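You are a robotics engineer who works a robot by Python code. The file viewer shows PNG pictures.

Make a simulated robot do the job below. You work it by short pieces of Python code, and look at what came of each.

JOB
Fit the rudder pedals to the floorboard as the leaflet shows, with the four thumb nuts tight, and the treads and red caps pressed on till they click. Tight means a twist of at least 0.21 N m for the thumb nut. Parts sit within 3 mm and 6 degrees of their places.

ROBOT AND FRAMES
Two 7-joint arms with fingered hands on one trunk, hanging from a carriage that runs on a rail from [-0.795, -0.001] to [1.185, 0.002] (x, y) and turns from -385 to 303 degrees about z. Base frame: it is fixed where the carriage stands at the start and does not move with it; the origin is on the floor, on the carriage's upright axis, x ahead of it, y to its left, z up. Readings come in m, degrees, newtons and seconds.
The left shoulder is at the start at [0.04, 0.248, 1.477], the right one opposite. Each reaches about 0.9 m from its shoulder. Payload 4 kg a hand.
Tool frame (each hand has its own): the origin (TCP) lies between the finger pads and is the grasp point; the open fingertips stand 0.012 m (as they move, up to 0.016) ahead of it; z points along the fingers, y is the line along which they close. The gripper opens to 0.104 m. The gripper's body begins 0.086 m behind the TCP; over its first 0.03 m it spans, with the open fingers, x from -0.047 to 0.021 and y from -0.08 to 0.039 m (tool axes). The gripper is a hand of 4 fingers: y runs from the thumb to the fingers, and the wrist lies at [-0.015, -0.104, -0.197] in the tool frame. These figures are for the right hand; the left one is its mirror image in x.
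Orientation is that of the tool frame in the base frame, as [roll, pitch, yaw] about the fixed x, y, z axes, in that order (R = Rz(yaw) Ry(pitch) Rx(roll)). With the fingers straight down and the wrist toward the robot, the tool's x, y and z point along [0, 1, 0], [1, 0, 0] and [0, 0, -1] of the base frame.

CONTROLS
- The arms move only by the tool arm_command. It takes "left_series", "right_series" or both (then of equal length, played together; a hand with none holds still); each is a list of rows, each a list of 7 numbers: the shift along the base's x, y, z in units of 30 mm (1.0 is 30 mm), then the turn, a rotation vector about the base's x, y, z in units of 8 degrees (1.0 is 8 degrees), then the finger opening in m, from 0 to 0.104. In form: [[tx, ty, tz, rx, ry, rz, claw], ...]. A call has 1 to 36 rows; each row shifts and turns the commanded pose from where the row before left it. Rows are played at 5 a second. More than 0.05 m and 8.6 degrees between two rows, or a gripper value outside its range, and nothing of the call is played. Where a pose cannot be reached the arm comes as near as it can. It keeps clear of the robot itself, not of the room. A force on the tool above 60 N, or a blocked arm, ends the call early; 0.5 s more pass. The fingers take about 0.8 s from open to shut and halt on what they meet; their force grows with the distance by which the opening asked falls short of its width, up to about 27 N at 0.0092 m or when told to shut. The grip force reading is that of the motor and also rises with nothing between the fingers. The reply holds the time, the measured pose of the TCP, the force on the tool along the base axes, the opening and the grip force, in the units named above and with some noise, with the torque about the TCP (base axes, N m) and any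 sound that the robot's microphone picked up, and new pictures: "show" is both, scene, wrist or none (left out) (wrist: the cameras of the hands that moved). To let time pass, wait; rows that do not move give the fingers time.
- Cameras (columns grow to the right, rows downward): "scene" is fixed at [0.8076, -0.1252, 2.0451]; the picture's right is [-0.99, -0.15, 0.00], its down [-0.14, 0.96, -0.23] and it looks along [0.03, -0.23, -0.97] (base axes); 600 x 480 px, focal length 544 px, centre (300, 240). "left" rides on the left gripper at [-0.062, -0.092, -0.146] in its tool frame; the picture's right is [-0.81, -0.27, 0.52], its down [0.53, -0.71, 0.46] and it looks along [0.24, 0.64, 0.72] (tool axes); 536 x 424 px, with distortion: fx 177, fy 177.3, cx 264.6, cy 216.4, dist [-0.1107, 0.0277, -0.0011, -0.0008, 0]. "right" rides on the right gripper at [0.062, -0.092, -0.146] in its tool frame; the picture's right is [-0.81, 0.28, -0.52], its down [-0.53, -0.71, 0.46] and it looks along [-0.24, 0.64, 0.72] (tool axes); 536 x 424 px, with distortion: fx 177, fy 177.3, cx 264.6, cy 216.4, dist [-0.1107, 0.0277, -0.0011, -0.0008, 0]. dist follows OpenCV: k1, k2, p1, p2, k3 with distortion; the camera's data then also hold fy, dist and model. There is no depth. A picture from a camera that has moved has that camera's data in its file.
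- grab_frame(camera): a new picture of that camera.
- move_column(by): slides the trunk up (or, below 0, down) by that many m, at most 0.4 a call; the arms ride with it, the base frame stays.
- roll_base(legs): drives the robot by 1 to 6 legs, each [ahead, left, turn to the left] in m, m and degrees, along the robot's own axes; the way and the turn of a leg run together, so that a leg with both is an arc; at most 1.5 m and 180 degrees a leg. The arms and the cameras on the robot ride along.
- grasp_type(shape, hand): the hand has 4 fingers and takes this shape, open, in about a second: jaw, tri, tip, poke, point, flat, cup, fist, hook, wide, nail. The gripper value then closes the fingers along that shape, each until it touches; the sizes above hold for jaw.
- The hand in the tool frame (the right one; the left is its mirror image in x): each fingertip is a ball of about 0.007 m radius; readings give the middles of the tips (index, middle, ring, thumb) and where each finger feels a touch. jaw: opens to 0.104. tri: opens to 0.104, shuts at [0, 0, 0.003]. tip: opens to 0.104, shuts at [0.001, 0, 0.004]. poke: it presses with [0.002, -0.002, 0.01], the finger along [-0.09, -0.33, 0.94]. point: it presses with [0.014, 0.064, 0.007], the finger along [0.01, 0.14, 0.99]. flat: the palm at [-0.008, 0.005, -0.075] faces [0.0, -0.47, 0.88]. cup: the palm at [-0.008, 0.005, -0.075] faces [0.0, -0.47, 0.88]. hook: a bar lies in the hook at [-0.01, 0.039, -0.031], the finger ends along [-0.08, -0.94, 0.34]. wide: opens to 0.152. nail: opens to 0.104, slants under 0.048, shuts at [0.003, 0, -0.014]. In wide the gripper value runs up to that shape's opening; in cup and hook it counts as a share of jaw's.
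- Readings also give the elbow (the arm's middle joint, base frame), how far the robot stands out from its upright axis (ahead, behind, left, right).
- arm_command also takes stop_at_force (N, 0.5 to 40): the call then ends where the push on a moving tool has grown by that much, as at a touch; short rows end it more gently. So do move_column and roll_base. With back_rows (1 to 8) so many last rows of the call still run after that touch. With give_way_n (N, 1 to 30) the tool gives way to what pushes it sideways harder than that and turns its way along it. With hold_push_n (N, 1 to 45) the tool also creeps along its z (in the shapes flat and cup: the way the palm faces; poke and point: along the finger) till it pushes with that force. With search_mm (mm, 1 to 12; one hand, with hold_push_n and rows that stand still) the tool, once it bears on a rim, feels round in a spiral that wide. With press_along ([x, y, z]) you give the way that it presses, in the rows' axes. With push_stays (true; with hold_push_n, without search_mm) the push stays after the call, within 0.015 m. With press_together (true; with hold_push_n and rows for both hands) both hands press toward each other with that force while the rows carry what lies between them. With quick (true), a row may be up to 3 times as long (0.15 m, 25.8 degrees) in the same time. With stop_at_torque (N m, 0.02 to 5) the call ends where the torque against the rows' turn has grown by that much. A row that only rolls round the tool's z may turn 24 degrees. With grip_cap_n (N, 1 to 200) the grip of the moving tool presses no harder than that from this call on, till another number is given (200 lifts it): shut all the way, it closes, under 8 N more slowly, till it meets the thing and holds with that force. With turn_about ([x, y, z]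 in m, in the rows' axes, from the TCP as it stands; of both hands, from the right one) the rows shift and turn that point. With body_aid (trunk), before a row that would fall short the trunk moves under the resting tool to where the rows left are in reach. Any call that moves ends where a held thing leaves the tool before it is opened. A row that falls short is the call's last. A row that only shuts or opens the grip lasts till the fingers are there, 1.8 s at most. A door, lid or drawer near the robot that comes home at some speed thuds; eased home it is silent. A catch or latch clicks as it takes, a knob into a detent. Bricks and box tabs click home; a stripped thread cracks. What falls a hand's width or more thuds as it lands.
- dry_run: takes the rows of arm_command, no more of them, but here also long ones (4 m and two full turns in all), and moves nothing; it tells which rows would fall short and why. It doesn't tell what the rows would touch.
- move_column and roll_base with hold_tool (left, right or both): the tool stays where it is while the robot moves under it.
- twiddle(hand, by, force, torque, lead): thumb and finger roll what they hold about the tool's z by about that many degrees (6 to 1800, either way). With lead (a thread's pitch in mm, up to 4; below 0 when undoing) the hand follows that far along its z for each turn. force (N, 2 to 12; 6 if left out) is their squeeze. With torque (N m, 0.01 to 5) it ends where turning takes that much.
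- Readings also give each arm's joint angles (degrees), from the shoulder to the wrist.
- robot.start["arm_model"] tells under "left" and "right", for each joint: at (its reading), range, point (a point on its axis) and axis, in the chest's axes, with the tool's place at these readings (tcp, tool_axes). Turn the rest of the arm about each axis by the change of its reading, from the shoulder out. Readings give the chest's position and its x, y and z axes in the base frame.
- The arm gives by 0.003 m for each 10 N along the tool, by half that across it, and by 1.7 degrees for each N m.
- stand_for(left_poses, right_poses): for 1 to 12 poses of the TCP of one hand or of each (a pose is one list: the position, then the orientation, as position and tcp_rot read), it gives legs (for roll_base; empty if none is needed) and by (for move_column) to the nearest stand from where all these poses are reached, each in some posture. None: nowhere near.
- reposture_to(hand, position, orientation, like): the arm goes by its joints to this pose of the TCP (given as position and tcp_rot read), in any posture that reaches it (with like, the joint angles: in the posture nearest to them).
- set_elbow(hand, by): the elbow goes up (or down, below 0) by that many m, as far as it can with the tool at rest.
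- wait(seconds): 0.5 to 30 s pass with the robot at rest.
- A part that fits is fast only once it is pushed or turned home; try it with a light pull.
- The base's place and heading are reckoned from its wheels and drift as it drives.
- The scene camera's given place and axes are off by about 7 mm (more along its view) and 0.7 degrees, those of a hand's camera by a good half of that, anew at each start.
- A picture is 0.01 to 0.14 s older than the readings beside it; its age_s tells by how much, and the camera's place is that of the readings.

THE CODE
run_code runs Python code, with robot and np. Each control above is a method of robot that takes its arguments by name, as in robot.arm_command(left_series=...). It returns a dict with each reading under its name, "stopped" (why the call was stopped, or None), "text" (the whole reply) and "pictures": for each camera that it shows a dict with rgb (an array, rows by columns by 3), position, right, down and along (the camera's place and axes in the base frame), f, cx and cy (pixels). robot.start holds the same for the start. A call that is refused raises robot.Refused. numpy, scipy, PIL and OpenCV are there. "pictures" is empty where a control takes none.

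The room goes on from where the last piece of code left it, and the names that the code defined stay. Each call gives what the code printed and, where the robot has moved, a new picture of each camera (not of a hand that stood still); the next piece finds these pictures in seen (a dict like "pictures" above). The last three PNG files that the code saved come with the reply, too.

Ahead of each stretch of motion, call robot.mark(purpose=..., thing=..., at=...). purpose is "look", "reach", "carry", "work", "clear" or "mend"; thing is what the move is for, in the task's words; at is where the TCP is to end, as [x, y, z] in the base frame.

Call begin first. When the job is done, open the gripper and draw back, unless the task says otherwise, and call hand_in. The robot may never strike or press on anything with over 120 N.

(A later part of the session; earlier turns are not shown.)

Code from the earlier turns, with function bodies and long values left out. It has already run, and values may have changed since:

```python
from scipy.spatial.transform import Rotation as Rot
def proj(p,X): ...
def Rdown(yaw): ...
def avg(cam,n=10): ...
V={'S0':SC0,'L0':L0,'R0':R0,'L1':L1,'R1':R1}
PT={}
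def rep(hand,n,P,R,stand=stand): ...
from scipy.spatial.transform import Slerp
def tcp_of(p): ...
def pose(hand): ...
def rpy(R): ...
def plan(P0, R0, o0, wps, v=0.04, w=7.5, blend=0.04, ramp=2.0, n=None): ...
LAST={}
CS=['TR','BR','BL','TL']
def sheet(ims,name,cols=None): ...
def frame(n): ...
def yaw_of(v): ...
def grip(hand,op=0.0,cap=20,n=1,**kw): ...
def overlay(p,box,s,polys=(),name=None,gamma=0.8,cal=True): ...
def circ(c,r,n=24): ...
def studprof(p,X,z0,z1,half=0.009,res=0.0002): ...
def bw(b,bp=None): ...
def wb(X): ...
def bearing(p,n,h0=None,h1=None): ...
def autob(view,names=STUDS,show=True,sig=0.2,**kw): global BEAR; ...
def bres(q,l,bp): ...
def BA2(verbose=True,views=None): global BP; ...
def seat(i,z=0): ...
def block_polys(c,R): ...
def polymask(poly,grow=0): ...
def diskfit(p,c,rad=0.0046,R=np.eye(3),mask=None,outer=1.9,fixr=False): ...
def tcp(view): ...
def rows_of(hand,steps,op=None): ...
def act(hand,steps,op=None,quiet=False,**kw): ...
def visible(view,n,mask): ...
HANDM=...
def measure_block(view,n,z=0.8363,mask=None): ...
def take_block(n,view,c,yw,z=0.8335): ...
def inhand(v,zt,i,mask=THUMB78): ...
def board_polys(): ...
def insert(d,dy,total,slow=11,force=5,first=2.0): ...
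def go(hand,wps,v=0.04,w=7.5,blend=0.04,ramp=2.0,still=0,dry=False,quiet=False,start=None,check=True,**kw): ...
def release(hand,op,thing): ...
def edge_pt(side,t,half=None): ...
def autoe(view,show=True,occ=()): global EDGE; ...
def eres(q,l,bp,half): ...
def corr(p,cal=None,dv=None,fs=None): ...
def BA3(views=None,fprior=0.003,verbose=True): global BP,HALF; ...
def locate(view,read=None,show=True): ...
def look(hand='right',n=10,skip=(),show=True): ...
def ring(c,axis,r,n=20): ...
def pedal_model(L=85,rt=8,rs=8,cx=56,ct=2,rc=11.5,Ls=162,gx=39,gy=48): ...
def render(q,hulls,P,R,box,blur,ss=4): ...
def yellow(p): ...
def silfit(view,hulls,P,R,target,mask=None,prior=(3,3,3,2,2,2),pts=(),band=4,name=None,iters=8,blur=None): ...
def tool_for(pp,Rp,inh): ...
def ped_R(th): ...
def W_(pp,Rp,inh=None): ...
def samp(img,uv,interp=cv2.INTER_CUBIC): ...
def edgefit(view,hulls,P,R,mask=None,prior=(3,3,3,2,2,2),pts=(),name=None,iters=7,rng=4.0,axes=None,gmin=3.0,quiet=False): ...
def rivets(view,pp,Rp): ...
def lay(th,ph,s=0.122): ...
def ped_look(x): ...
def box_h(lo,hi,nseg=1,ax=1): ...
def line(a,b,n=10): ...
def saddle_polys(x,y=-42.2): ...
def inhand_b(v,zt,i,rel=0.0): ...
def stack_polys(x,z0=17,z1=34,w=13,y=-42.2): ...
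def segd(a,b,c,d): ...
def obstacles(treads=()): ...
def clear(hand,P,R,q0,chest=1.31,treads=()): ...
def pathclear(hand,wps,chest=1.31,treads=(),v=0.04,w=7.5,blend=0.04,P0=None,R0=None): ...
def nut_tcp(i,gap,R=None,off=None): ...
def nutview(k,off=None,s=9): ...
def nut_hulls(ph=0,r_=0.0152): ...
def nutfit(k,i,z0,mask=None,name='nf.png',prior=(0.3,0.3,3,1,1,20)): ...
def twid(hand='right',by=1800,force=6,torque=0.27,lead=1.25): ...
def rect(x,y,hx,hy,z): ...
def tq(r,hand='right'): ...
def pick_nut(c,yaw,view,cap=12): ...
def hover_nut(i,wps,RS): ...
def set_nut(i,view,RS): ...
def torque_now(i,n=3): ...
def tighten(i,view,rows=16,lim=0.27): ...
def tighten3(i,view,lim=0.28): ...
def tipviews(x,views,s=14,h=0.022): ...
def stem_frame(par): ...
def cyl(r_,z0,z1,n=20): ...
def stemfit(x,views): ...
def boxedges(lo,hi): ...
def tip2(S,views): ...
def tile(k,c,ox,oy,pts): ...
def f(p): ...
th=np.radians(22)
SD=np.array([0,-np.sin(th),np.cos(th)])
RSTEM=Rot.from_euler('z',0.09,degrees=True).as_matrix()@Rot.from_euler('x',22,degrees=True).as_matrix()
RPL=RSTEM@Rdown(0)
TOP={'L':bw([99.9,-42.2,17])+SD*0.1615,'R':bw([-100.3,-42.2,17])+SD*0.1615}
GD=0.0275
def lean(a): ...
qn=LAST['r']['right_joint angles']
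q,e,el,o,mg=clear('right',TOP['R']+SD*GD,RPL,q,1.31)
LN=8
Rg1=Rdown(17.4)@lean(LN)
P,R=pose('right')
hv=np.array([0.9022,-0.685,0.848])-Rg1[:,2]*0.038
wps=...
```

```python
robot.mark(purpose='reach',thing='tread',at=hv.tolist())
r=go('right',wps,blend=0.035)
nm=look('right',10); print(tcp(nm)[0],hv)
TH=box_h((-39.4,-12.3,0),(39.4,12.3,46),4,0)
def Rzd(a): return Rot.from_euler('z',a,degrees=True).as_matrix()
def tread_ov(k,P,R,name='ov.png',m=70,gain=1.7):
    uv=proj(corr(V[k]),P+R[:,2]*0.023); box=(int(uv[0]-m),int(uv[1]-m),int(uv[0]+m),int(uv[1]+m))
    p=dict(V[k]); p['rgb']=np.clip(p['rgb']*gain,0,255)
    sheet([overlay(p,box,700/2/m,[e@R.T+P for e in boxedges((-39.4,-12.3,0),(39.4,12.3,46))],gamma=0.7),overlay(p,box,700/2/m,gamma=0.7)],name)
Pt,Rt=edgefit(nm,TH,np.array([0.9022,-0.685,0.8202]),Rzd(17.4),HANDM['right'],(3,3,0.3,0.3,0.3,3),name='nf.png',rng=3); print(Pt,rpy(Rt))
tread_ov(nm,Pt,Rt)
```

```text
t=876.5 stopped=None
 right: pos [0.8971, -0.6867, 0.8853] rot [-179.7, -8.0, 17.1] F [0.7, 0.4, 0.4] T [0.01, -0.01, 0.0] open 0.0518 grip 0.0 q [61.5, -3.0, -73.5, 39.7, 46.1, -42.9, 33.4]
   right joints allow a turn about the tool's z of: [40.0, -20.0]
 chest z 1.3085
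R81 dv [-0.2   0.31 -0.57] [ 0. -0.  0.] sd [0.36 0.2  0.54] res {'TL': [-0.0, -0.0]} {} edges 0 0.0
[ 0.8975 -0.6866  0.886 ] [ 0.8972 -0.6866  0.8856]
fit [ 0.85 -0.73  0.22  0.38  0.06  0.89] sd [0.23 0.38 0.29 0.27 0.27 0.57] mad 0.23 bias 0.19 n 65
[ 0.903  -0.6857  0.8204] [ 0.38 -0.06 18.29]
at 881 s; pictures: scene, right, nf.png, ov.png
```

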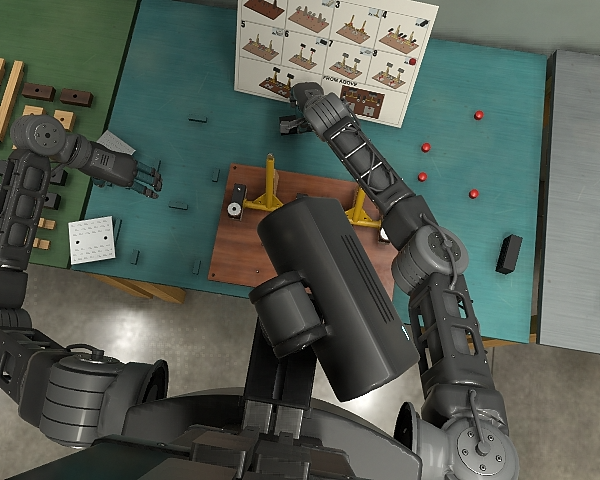

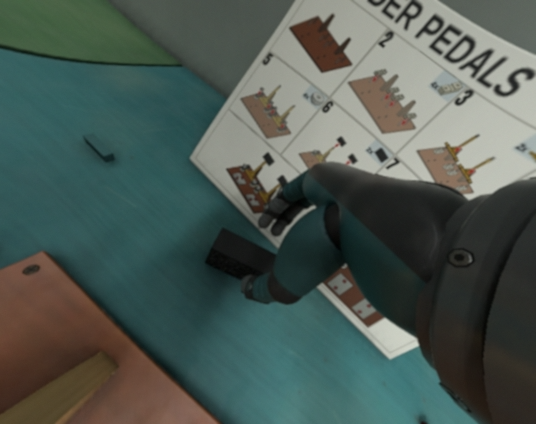

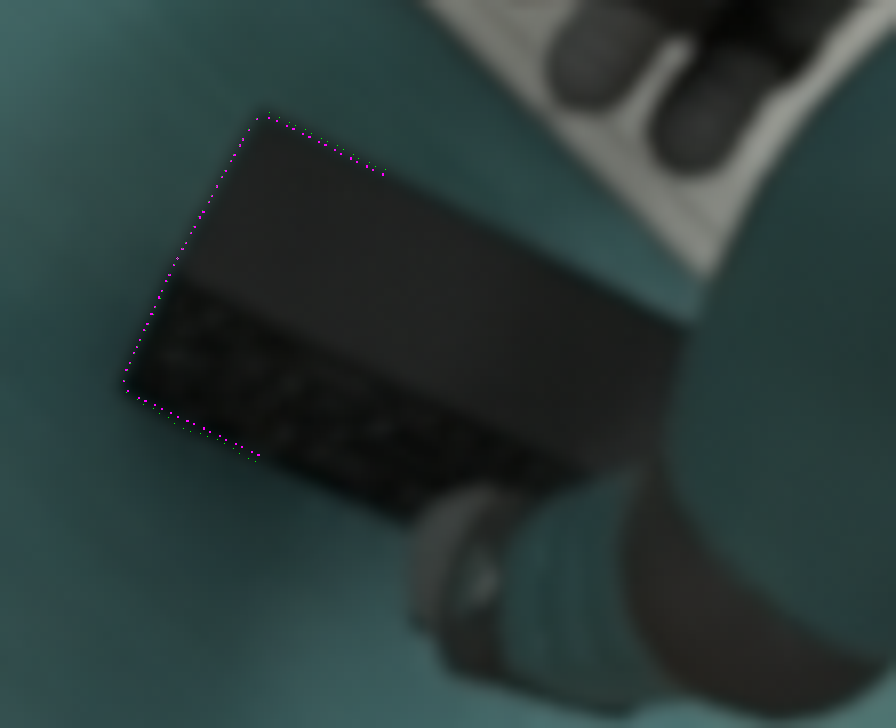

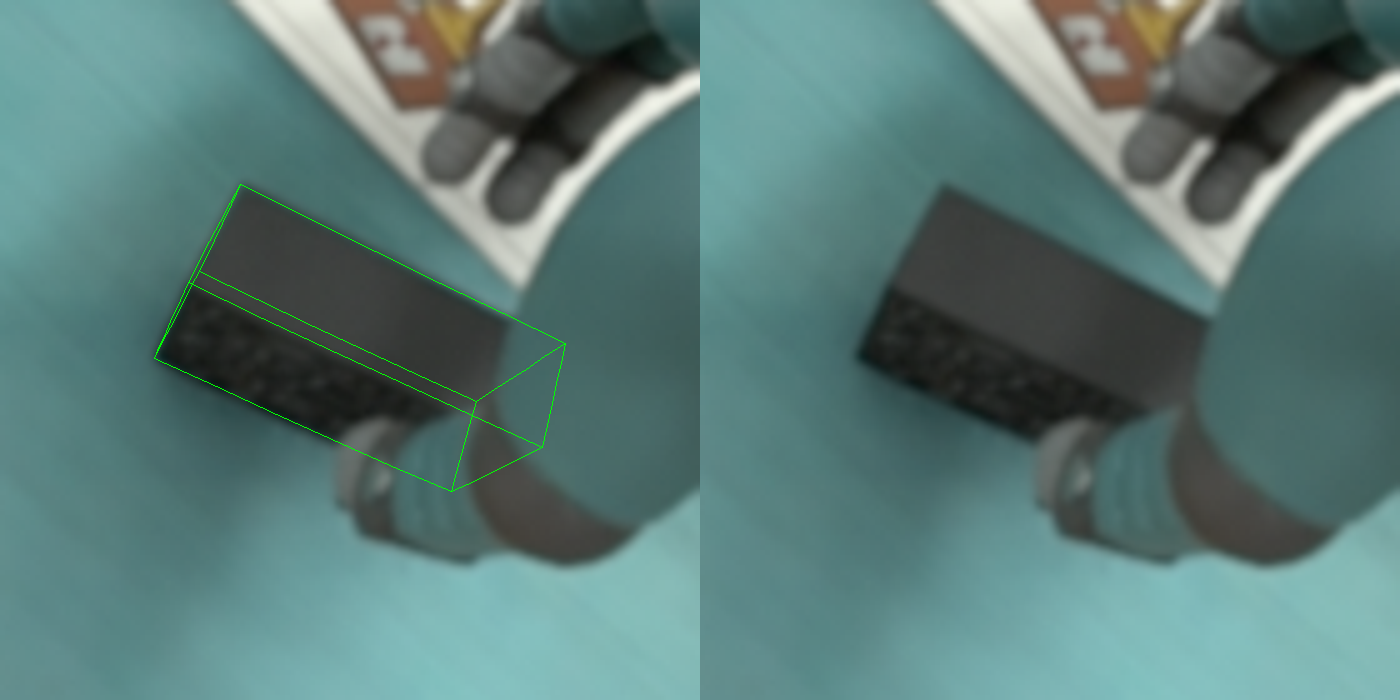

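```python
Rg1=Rdown(17.7)@lean(LN); c=np.array([0.9025,-0.6854,0.848])+Rg1[:,1]*0.0008-Rg1[:,0]*0.0003
robot.mark(purpose='reach',thing='tread',at=c.tolist())
r=go('right',[(c-Rg1[:,2]*0.02,Rg1,0.046),(c,Rg1,0.046)],v=0.008,w=2,ramp=1,blend=0.005,start='R81',stop_at_force=4)
if not r['stopped']:
    r=grip('right',0.0,24,n=3)
    nm=look('right',8); P,R=tcp(nm); print(P,rpy(R))
    tread_ov(nm,Pt,Rt)
```

```text
t=883.7 stopped=None
 right: pos [0.9025, -0.6847, 0.8483] rot [-179.7, -7.9, 17.6] F [0.0, -0.4, 0.0] T [0.01, -0.01, 0.01] open 0.0461 grip 0.0 q [62.3, -8.8, -81.1, 26.8, 55.7, -34.9, 28.6]
   right joints allow a turn about the tool's z of: [20.0, 0.0]
 chest z 1.3083
t=885.8 stopped=None
 right: pos [0.9028, -0.6846, 0.8483] rot [-179.8, -7.9, 17.6] F [-0.4, 0.4, 0.3] T [0.02, -0.02, 0.0] open 0.0196 grip 23.6 q [62.3, -8.7, -81.1, 26.9, 55.7, -34.9, 28.7]
   left_mean force: [-0.2, -0.1, 0.04]
   right_mean force: [-0.12, 0.03, 0.02]
   right_touch: [[0.0084, 0.0127, 0.0041], [-0.0088, 0.0131, 0.0042], -, [-0.0001, -0.0131, 0.0032]]
   right joints allow a turn about the tool's z of: [20.0, 0.0]
 chest z 1.3083
[[0.0081, 0.0189, 0.0038], [-0.0086, 0.0169, 0.0038], [-0.0251, -0.0066, -0.0609], [0.0006, -0.0173, 0.0031]]
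R82 dv [-0.3   0.25  0.69] [0. 0. 0.] sd [0.5  0.49 0.57] res {} {} edges 0 0.0
[ 0.903  -0.6847  0.8479] [-179.69   -7.95   17.61]
at 889 s; pictures: scene, right, ov.png
```

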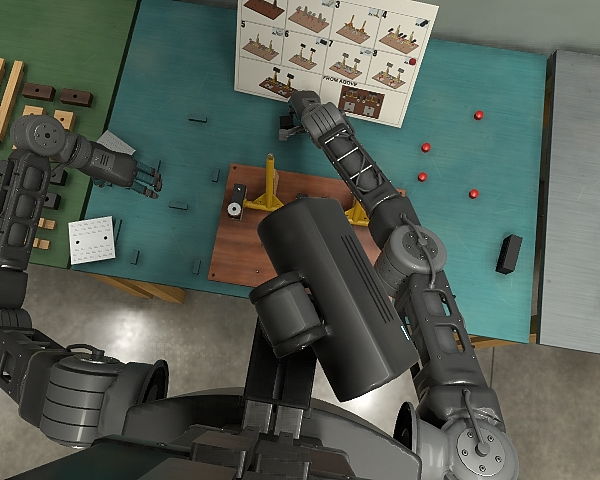

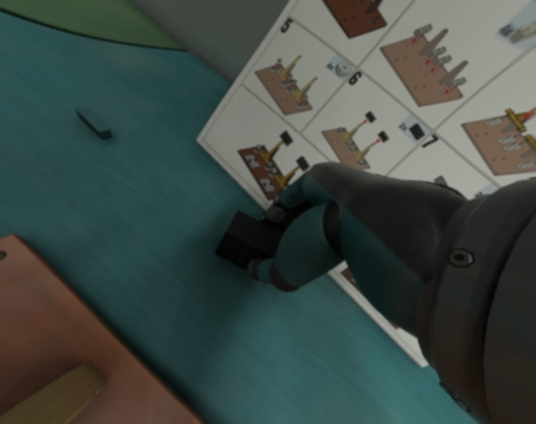

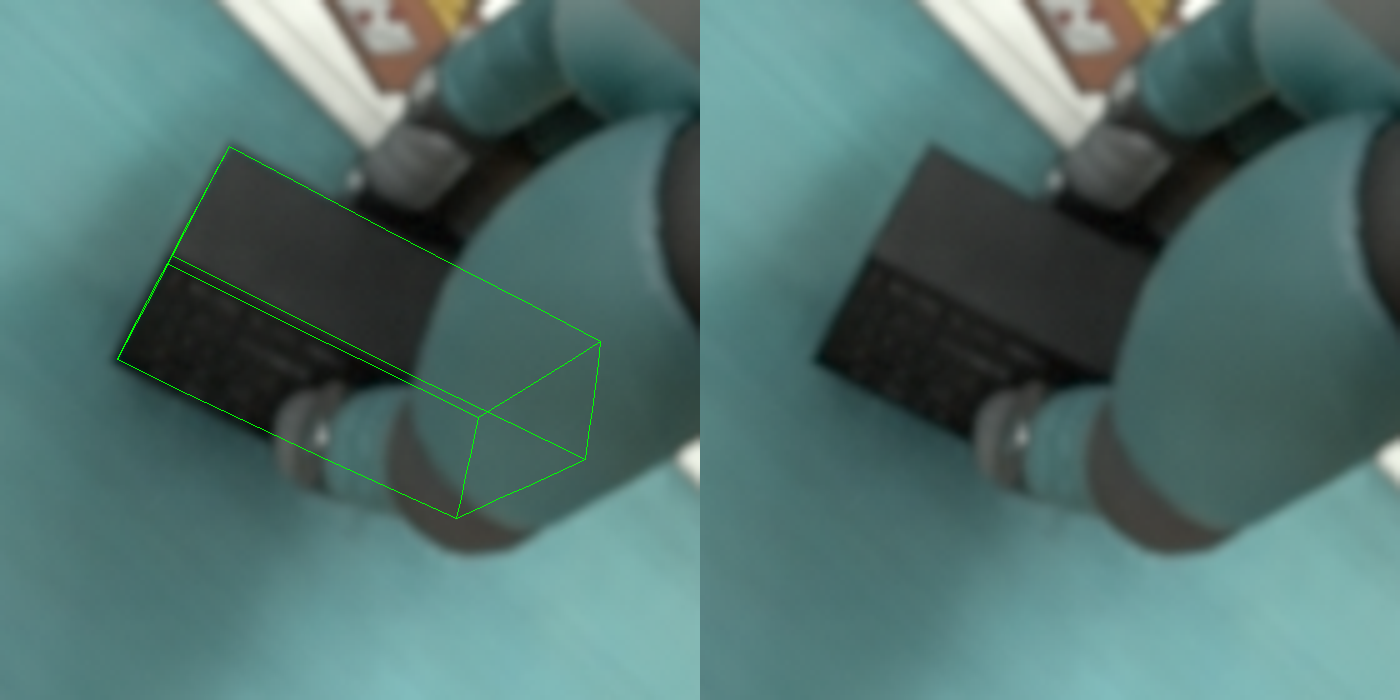

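```python
P,R=tcp('R82'); Pt=np.array([0.9028,-0.6855,0.8202]); Rt=Rzd(17.9)
INH=(R.T@(Pt-P),R.T@Rt); print(INH[0]*1000)
def tread_tool(side,s,inh=None,dx=0,dy=0):
    # tool pose that puts the tread's underside s (m) above the tube's end
    inh=INH if inh is None else inh
    Rt_=RSTEM@inh[1].T; return TOP[side]+SD*s+RSTEM[:,0]*dx+RSTEM[:,1]*dy-Rt_@inh[0],Rt_
hv,Rh=tread_tool('L',0.020); up,_=tread_tool('L',0.05)
wps=[([0.893,-0.687,0.91],None,None),([0.895,-0.665,1.03],Rot.from_matrix(np.array([Rg1,Rh])).mean([0.6,0.4]).as_matrix(),None),(up+[0,-0.005,0.005],Rh,None),(hv,Rh,None)]
d=pathclear('right',wps,blend=0.03,v=0.03)
robot.mark(purpose='carry',thing='tread',at=hv.tolist())
r=go('right',wps,v=0.03,w=5,blend=0.03); print(r['right_fingertips'])
nm=look('right',12); P,R=tcp(nm); print(P,hv,rpy(R),rpy(Rh))
Ps,Rs_=TOP['L'],RSTEM
pl=[e@(R@INH[1]).T+P+R@INH[0] for e in boxedges((-39.4,-12.3,0),(39.4,12.3,46))]+[circ([0,0,z],0.008)@Rs_.T+Ps for z in (0,-0.03,-0.06,-0.09,-0.12)]+[PT[k] for k in PT if k[0]=='s' or k[:3]=='pin' or k in CS]
overlay(V[nm],(0,0,536,424),2.5,pl,'ov.png')
```

```text
[-4.2238  0.8253 27.4182]
14 rows; worst (np.float64(0.025), 'cam/stemL', array([ 0.902, -0.685,  0.854])) joint margin 15
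t=895.6 stopped=None
 right: pos [0.9317, -0.5458, 1.0415] rot [-157.8, -7.5, -2.7] F [0.0, -0.7, -2.4] T [0.03, -0.03, 0.01] open 0.0189 grip 23.7 q [76.0, 4.5, -78.5, 73.5, 62.3, -83.6, 70.4]
   right_touch: [[0.0073, 0.0131, 0.0032], [-0.0086, 0.0119, 0.0038], -, [0.0009, -0.014, 0.0027]]
   right joints allow a turn about the tool's z of: [60.0, -110.0]
 chest z 1.3064
[[0.0081, 0.0165, 0.0032], [-0.0083, 0.0163, 0.003], [-0.0255, -0.0037, -0.0657], [0.0022, -0.0179, 0.0033]]
R83 dv [-0.12 -0.38 -0.43] [-0.02  0.01 -0.01] sd [0.27 0.33 0.33] res {'TL': [0.1, -0.2]} {'pinL1': 0.0, 'pinL2': -0.1} edges 26 0.14
[ 0.9309 -0.5469  1.0415] [ 0.9319 -0.5461  1.0419] [-157.79   -7.49   -2.7 ] [-157.5    -7.26   -3.18]
at 901 s; pictures: scene, right, ov.png
```

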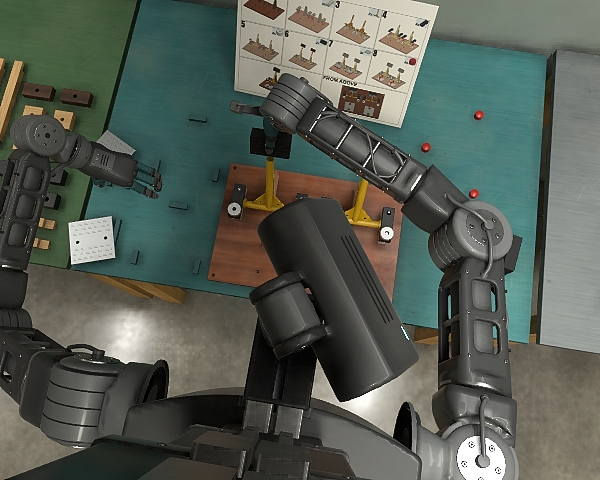

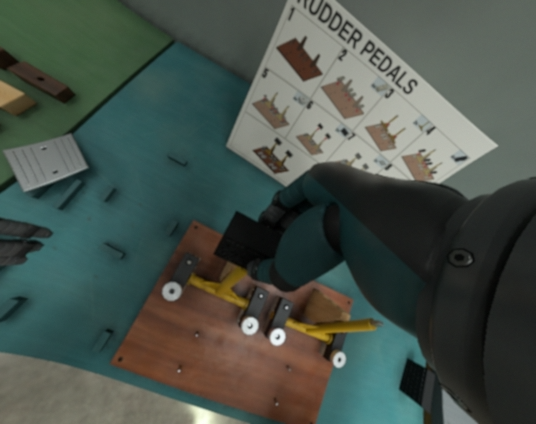

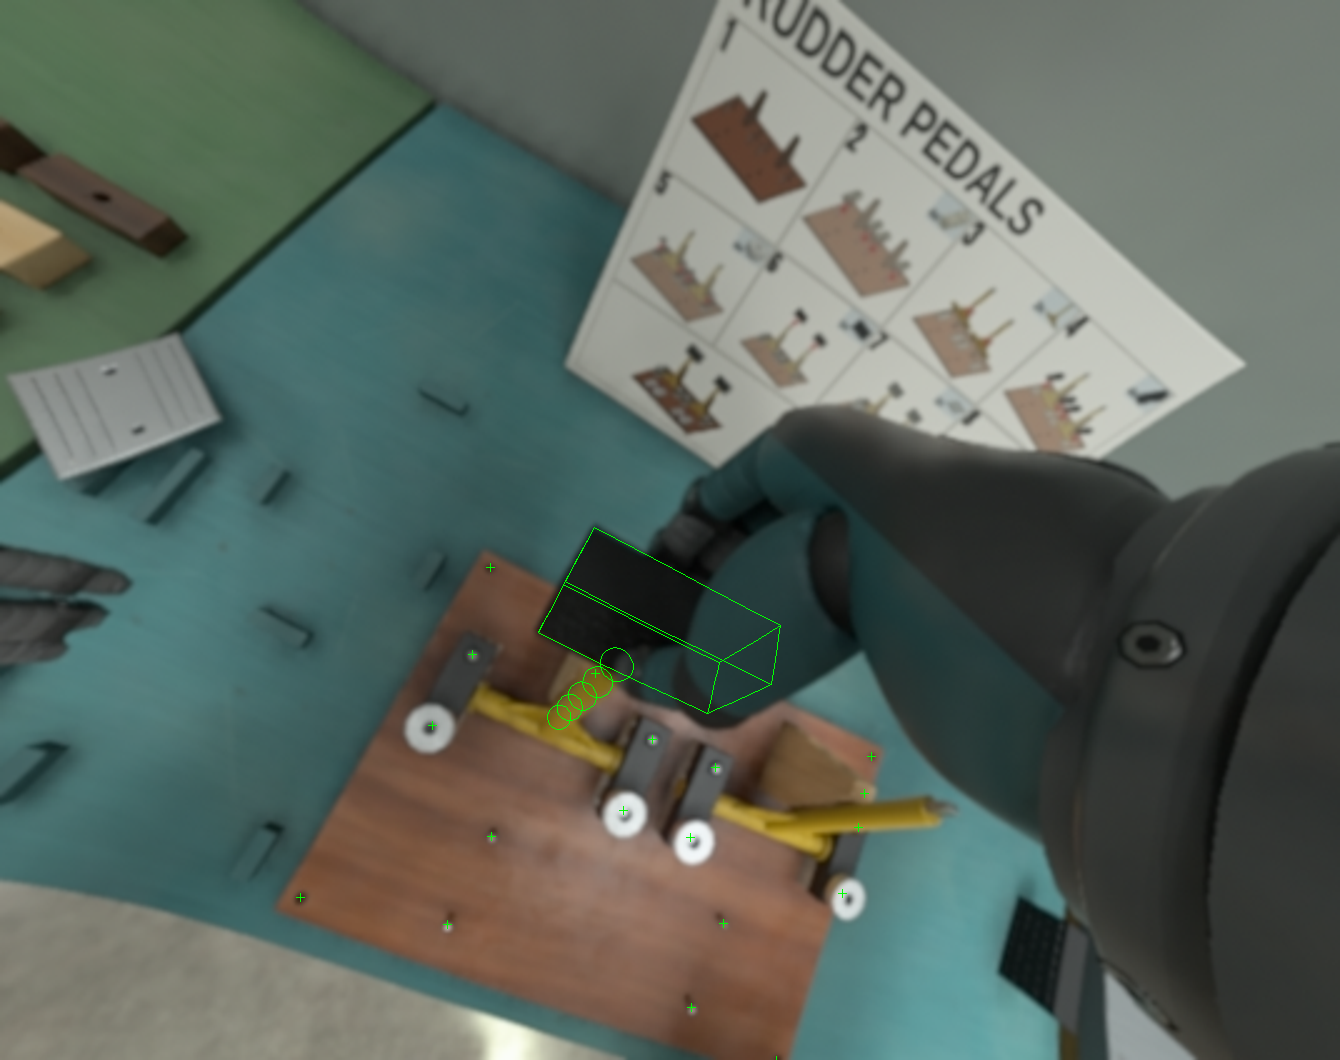

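```python
tm=np.zeros((424,536),bool); tm[:,257:]=True; tm[256:,243:]=True
for k in ('R82','R83'):
    P,R=tcp(k); Pf,Rf=edgefit(k,TH,P+R@INH[0],R@INH[1],tm,(1.5,1.5,0.7,2,1.5,2),name='nf.png',rng=2.5,axes=R@INH[1])
    print(k,(R.T@(Pf-P)*1000).round(2))
ims=[]
for k in ('R82','R83'):
    P,R=tcp(k); p=dict(V[k]); p['rgb']=np.clip(p['rgb']*2.2,0,255)
    ims.append(overlay(p,(205,200,285,300),8,[e@(R@INH[1]).T+P+R@INH[0] for e in boxedges((-39.4,-12.3,0),(39.4,12.3,46))]+([circ([0,0,z],0.008)@RSTEM.T+TOP['L'] for z in (-0.02,-0.05,-0.08)] if k=='R83' else []),gamma=0.7))
p=dict(V['R83']); p['rgb']=np.clip(p['rgb']*1.5,0,255)
ims.append(overlay(p,(320,300,400,350),8,[circ([0,0,z],0.008)@RSTEM.T+TOP['R'] for z in (0,-0.05)]+[e@RSTEM.T+TOP['R'] for e in boxedges((-6,-3.5,0),(6,3.5,14))]))
sheet(ims,'sh.png')
V['L83']=avg('left',10); V['S83']=avg('scene',6)
P,R=tcp('R83'); pl=[e@(R@INH[1]).T+P+R@INH[0] for e in boxedges((-39.4,-12.3,0),(39.4,12.3,46))]+[circ([0,0,z],0.008)@RSTEM.T+TOP['L'] for z in (0,)]
ims=[]
for k in ('L83','S83'):
    uv=proj(corr(V[k]),TOP['L']+SD*0.02); m=40; box=(int(uv[0]-m),int(uv[1]-m),int(uv[0]+m),int(uv[1]+m)); print(k,uv)
    p=dict(V[k]); p['rgb']=np.clip(p['rgb']*1.5,0,255)
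    ims+=[overlay(p,box,7,pl),overlay(p,box,7)]
sheet(ims,'sh2.png',2)
```

```text
fit [ 0.67  2.13  0.14  4.76  0.13 -0.98] sd [0.23 0.33 0.53 0.46 0.32 0.48] mad 0.1 bias 0.06 n 89
R82 [-3.55 -1.31 27.39]
fit [ 1.31  1.83  0.01  1.63 -0.47 -1.96] sd [0.28 0.3  0.59 0.68 0.35 0.41] mad 0.06 bias 0.01 n 89
R83 [-2.94 -1.01 27.6 ]
L83 [169.9475 148.6293]
S83 [270.6744 151.7256]
at 909 s; pictures: nf.png, sh.png, sh2.png
```

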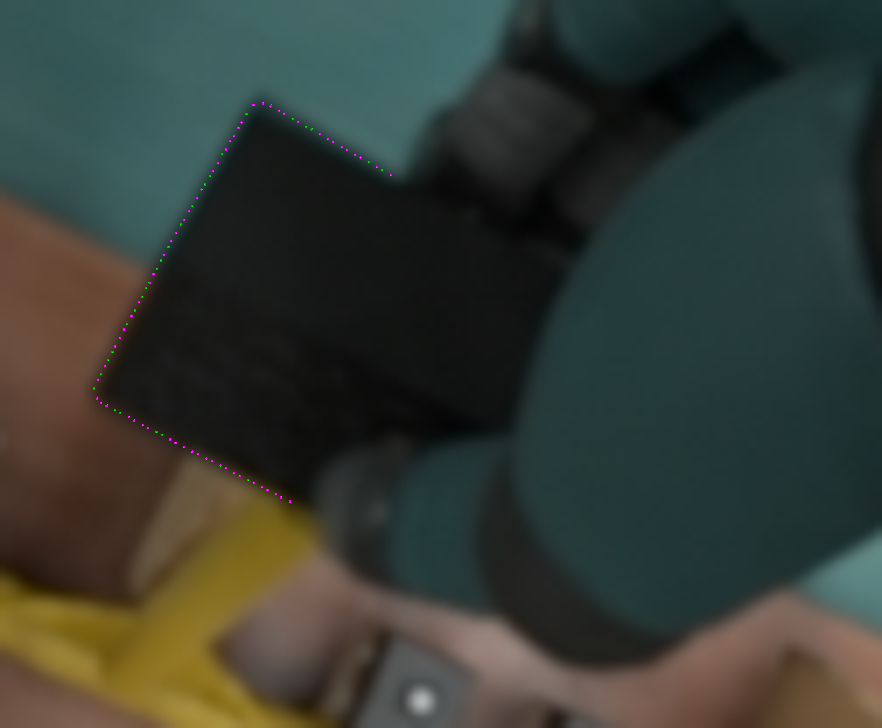

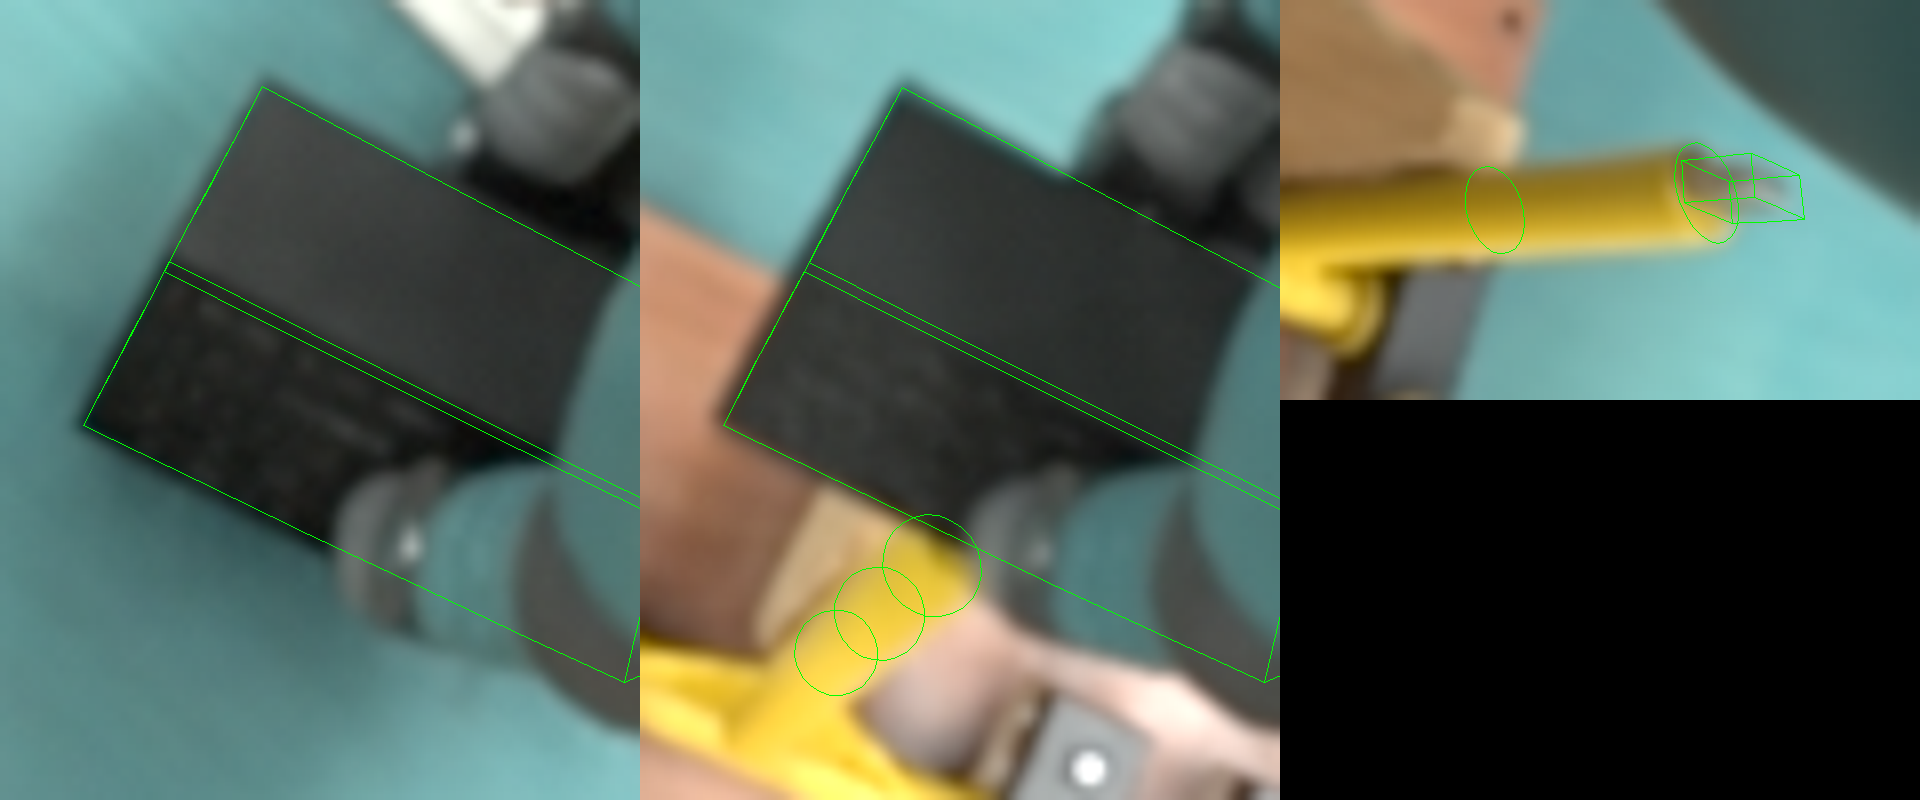

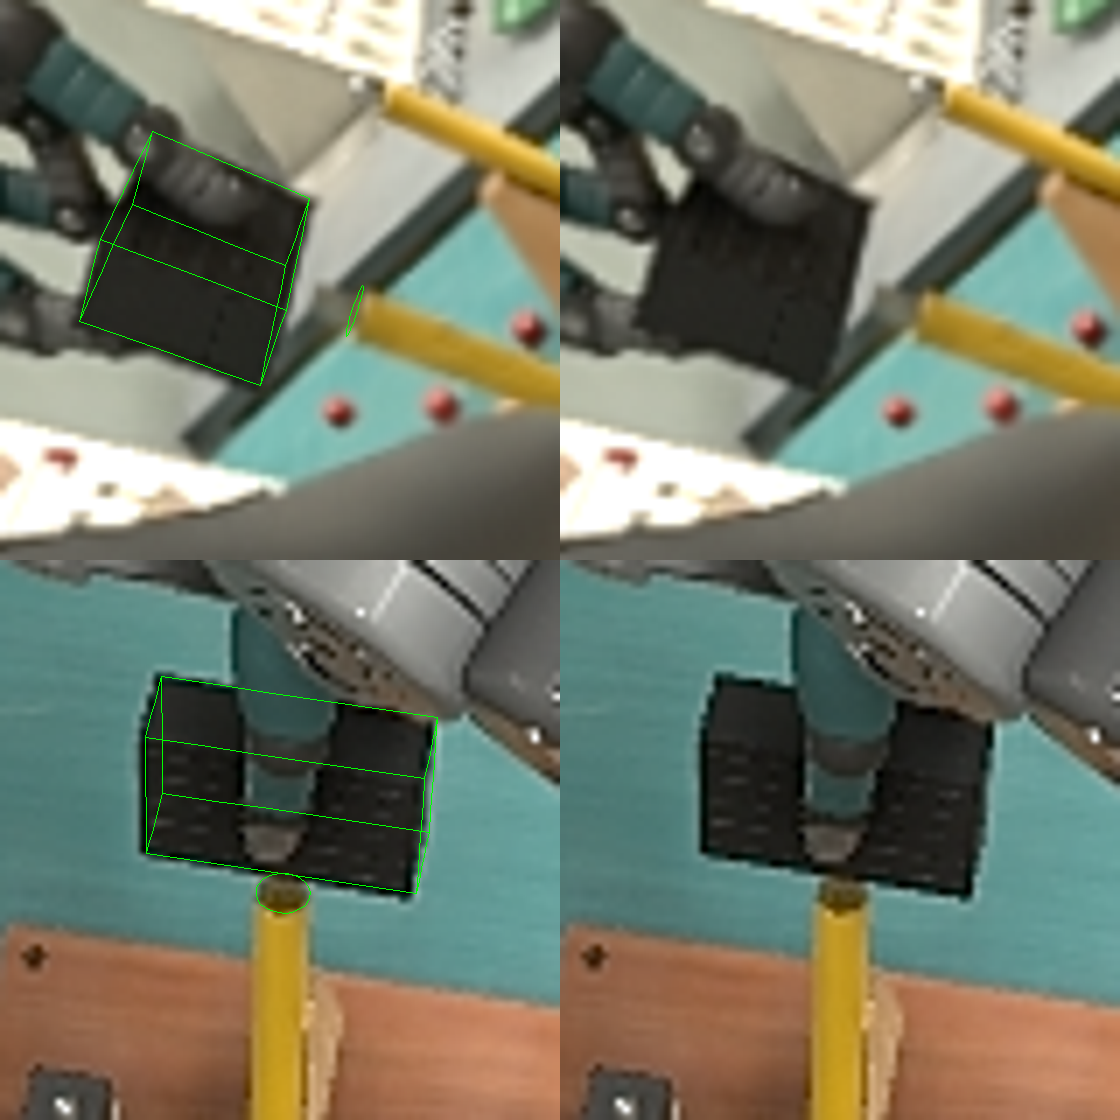

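```python
INH=(np.array([-0.0036,-0.0003,0.0274]),INH[1]@Rzd(-0.8))
def tread_state(side,P,R):
    d=RSTEM.T@(P+R@INH[0]-TOP[side])*1000; a=Rot.from_matrix(RSTEM.T@R@INH[1]).as_rotvec(degrees=True); print('tread vs stem end (mm)',d.round(1),'deg',a.round(1)); return d
tread_state('L',*tcp('R83'))
p1,Rh=tread_tool('L',0.016); p2,_=tread_tool('L',-0.002)
robot.mark(purpose='work',thing='tread',at=tread_tool('L',0)[0].tolist())
r=go('right',[(p1,Rh,None),(p2,Rh,None)],v=0.002,w=1,ramp=1,blend=0.001,start='R83',stop_at_force=5)
print(r['right_fingertips']); tread_state('L',*pose('right')); print(RSTEM.T@np.array(r['right_force']))
```

```text
tread vs stem end (mm) [-0.4  0.  20.1] deg [-0.3 -0.  -0.3]
t=912.6 stopped=None
 right: pos [0.9317, -0.5409, 1.023] rot [-157.5, -7.5, -2.8] F [0.3, -0.8, 3.1] T [0.01, 0.02, 0.03] open 0.0158 grip 24.0 q [74.2, 4.8, -79.2, 74.2, 61.2, -82.6, 71.1]
   right_touch: [[0.009, 0.0136, 0.0039], [-0.0083, 0.0122, 0.0042], -, [0.0008, -0.0129, 0.0027]]
   right joints allow a turn about the tool's z of: [60.0, -110.0]
 chest z 1.3064
[[0.009, 0.0156, 0.0042], [-0.0094, 0.0147, 0.0031], [-0.0255, -0.0037, -0.0657], [0.0018, -0.0157, 0.0034]]
tread vs stem end (mm) [ 0.7 -0.4  1.8] deg [ 0.  -0.1 -0.3]
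[0.2987 0.4191 3.1741]
at 913 s; pictures: scene, right
```

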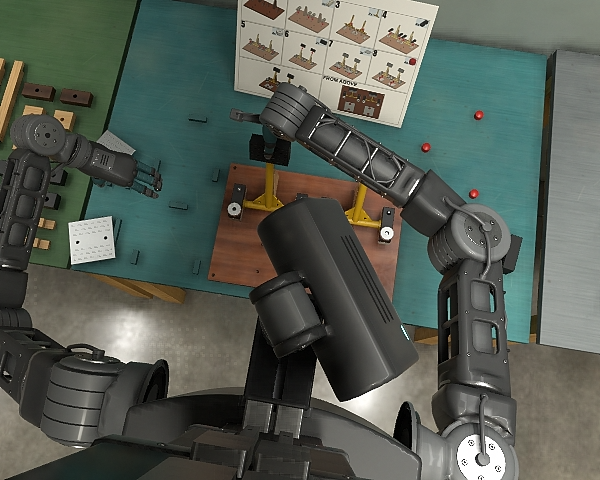

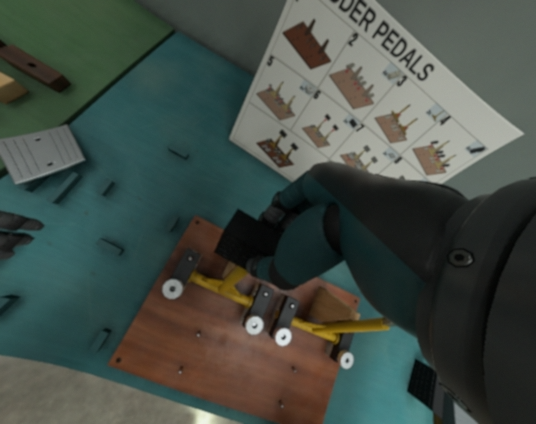

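```python
def along(v,mm,n): return [tuple(np.array(v)*mm)]*n
r=act('right',along(-SD,0.9,12),stop_at_force=17)
print(r['right_fingertips']); tread_state('L',*pose('right')); print(RSTEM.T@np.array(r['right_force']))
```

```text
t=917.9 stopped=None
 right: pos [0.932, -0.5402, 1.0228] rot [-157.6, -7.8, -2.9] F [-0.1, -3.4, 15.3] T [-0.02, 0.0, -0.04] open 0.017 grip 24.4 q [73.9, 4.9, -79.2, 74.7, 60.8, -82.4, 71.5]
   right_touch: [[0.008, 0.012, 0.0031], [-0.0085, 0.0121, 0.0048], -, [-0.0006, -0.0132, 0.0034]]
   right joints allow a turn about the tool's z of: [60.0, -110.0]
   heard: snap
 chest z 1.3068
[[0.0086, 0.0152, 0.0033], [-0.0094, 0.0147, 0.0031], [-0.0255, -0.0037, -0.0657], [-0.0014, -0.0173, 0.0028]]
tread vs stem end (mm) [ 1.3 -0.2 -1.2] deg [-0.1 -0.3 -0.3]
[-0.1053  2.5792 15.4595]
at 919 s; pictures: scene
```

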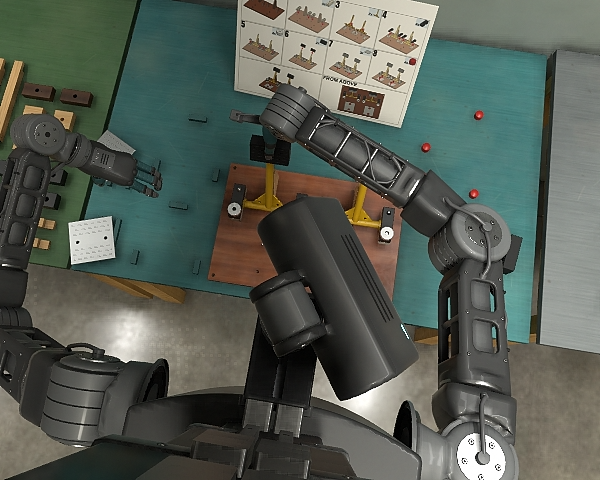

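```python
r=act('right',along(SD,3.0,4)+along(SD,1.6,3)+[(0,0,0)]*2)
tread_state('L',*pose('right')); print(RSTEM.T@np.array(r['right_mean force']))
V['L84']=avg('left',6)
pl=[e@RSTEM.T+TOP['L'] for e in boxedges((-39.4,-12.3,0),(39.4,12.3,46))]
uv=proj(corr(V['L84']),TOP['L']+SD*0.01); m=35; box=(int(uv[0]-m),int(uv[1]-m),int(uv[0]+m),int(uv[1]+m)); p=dict(V['L84']); p['rgb']=np.clip(p['rgb']*1.5,0,255)
sheet([overlay(p,box,8,pl),overlay(p,box,8)],'sh.png')
```

```text
t=922.4 stopped=None
 right: pos [0.9326, -0.5392, 1.0243] rot [-157.3, -7.2, -2.9] F [-0.8, 2.8, -8.0] T [-0.04, 0.0, 0.0] open 0.016 grip 23.7 q [74.3, 4.5, -78.8, 73.9, 61.1, -83.1, 70.8]
   left_mean force: [0.5, 0.03, -0.38]
   right_mean force: [0.17, 1.72, -7.42]
   right_touch: [[0.0093, 0.0129, 0.003], [-0.0078, 0.0128, 0.0055], -, [-0.0007, -0.0135, 0.0033]]
   right joints allow a turn about the tool's z of: [60.0, -110.0]
 chest z 1.3064
tread vs stem end (mm) [-0.7 -0.8  3.6] deg [ 0.2  0.1 -0.4]
[ 0.1727 -1.1851 -7.5239]
at 925 s; pictures: scene, right, sh.png
```

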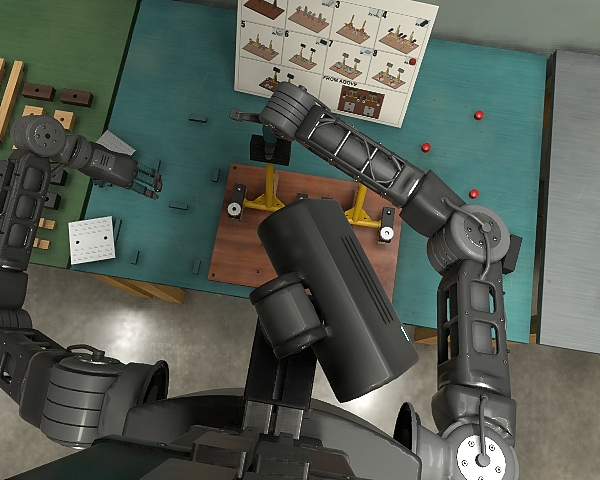

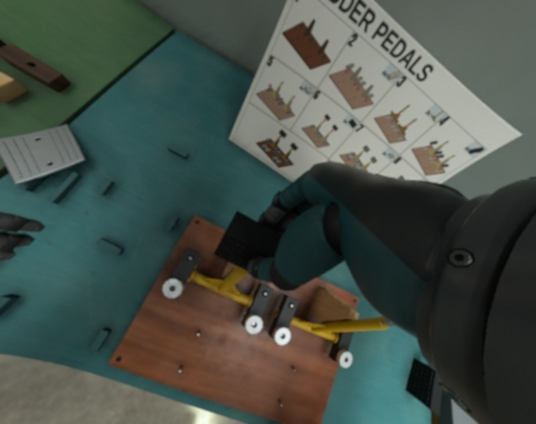

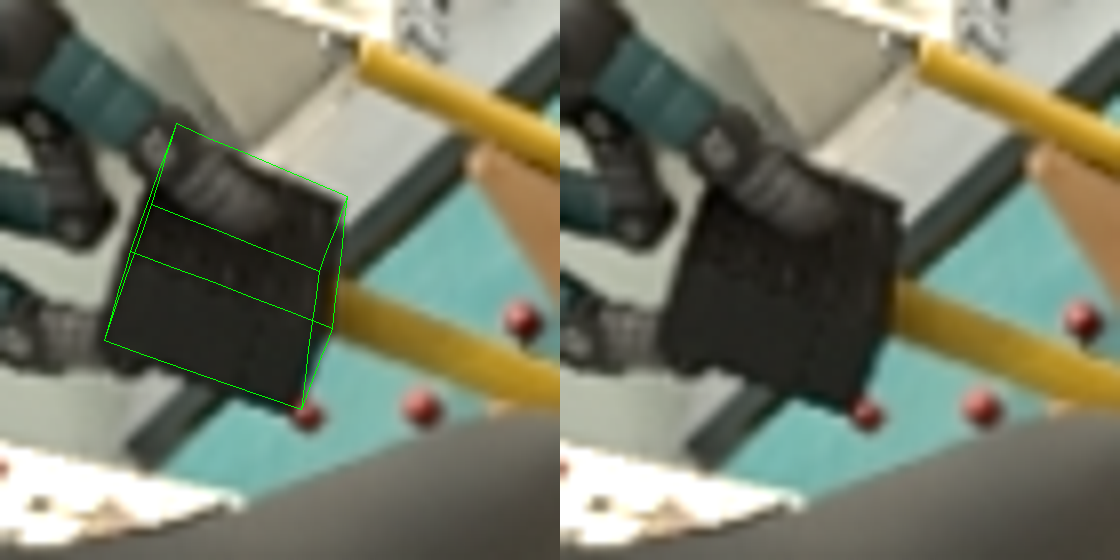

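```python
r=release('right',0.05,'tread')
Rg2=Rdown(-100)@lean(LN); c2=np.array([0.3746,-0.4487,0.848]); hv=c2-Rg2[:,2]*0.038
P,R=pose('right'); sl=Slerp([0,1],Rot.from_matrix(np.array([R,Rg2])))
wps=[(P+SD*0.055,None,0.05),([0.86,-0.55,1.095],sl(0.1).as_matrix(),0.05),([0.62,-0.50,1.07],sl(0.5).as_matrix(),0.05),(hv+[0.012,0,0.04],Rg2,0.052),(hv,Rg2,0.052)]
def pathclear2(hand,wps,treads,skip=2,**kw):
    P0,R0=pose(hand); rows=plan(P0,R0,0.05,wps,kw.get('v',0.04),kw.get('w',7.5),kw.get('blend',0.04)); P=np.array(P0,float); R=R0; q=LAST['r'][hand+'_joint angles']; out=[]
    for r_ in rows:
        P=P+np.array(r_[:3])*0.03; R=Rot.from_rotvec(np.radians(np.array(r_[3:6])*8)).as_matrix()@R
        q,e,el,o,mg=clear(hand,P,R,q,LAST['r']['chest position'][2],treads); out.append('%d %s j%d'%(o[0][0]*1000,o[0][1],mg))
    print(out)
pathclear2('right',wps,('L',),blend=0.025)
go('right',wps,blend=0.025,dry=True)
```

```text
released [0.9313, -0.5405, 1.0235] 0.0499 [0.9, -0.2, -0.6] []
['-3 thumb/treadL j28', '15 fing/treadL j27', '30 fing/treadL j30', '41 fing/treadL j33', '63 fing/treadL j32', '70 fing/stemR j31', '48 fing/stemR j29', '47 fing/stemR j27', '68 fing/stemR j25', '84 thumb/stemR j22', '102 thumb/stemR j20', '121 thumb/stemR j18', '146 thumb/stemR j16', '172 cam/stemR j14', '180 cam/stemR j13', '195 cam/stemR j12', '216 cam/stemR j11', '227 fore/stemR j11', '227 fore/stemR j12', '227 fore/stemR j11']
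20 every row is in reach
right fingertips at the last pose, as now bent (base frame): [[0.343, -0.448, 0.887], [0.346, -0.431, 0.884], [0.388, -0.413, 0.94], [0.408, -0.45, 0.886]]
at 933 s; pictures: scene, right
```

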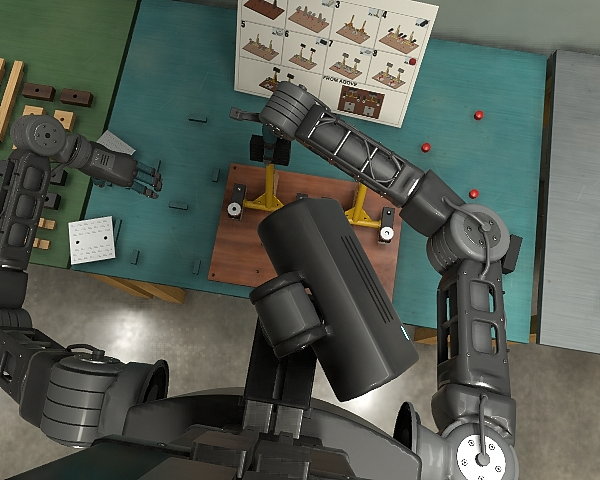

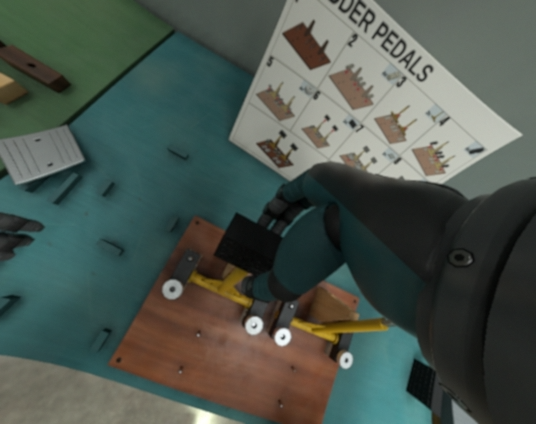

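```python
robot.mark(purpose='reach',thing='tread',at=hv.tolist())
r=go('right',wps,blend=0.025)
nm=look('right',10); print(tcp(nm)[0],hv)
tm2=np.zeros((424,536),bool); tm2[:,265:]=True; tm2[272:,238:]=True; tm2[:236,255:]=True
Pt,Rt=edgefit(nm,TH,np.array([0.3746,-0.4487,0.8202]),Rzd(-100),tm2,(3,3,0.3,0.3,0.3,3),name='nf.png',rng=3); print(Pt,rpy(Rt))
tread_ov(nm,Pt,Rt)
```

```text
t=938.4 stopped=None
 right: pos [0.3761, -0.4434, 0.8889] rot [179.9, -8.0, -99.7] F [-0.5, -0.6, -0.4] T [0.01, 0.0, -0.02] open 0.0514 grip 0.1 q [51.8, 67.4, -80.7, 107.3, 40.3, -96.3, 148.5]
   right joints allow a turn about the tool's z of: [40.0, -110.0]
 chest z 1.3058
R84 dv [ 0.6   0.14 -0.92] [0. 0. 0.] sd [0.55 0.48 0.64] res {} {} edges 0 0.0
[ 0.3758 -0.4435  0.8893] [ 0.3755 -0.4435  0.8856]
fit [ 0.23 -0.33  0.31 -0.17 -0.97  0.54] sd [0.22 0.22 0.28 0.26 0.22 0.35] mad 0.31 bias 0.27 n 109
[ 0.3748 -0.449   0.8205] [  0.98  -0.   -99.46]
at 943 s; pictures: scene, right, nf.png, ov.png
```

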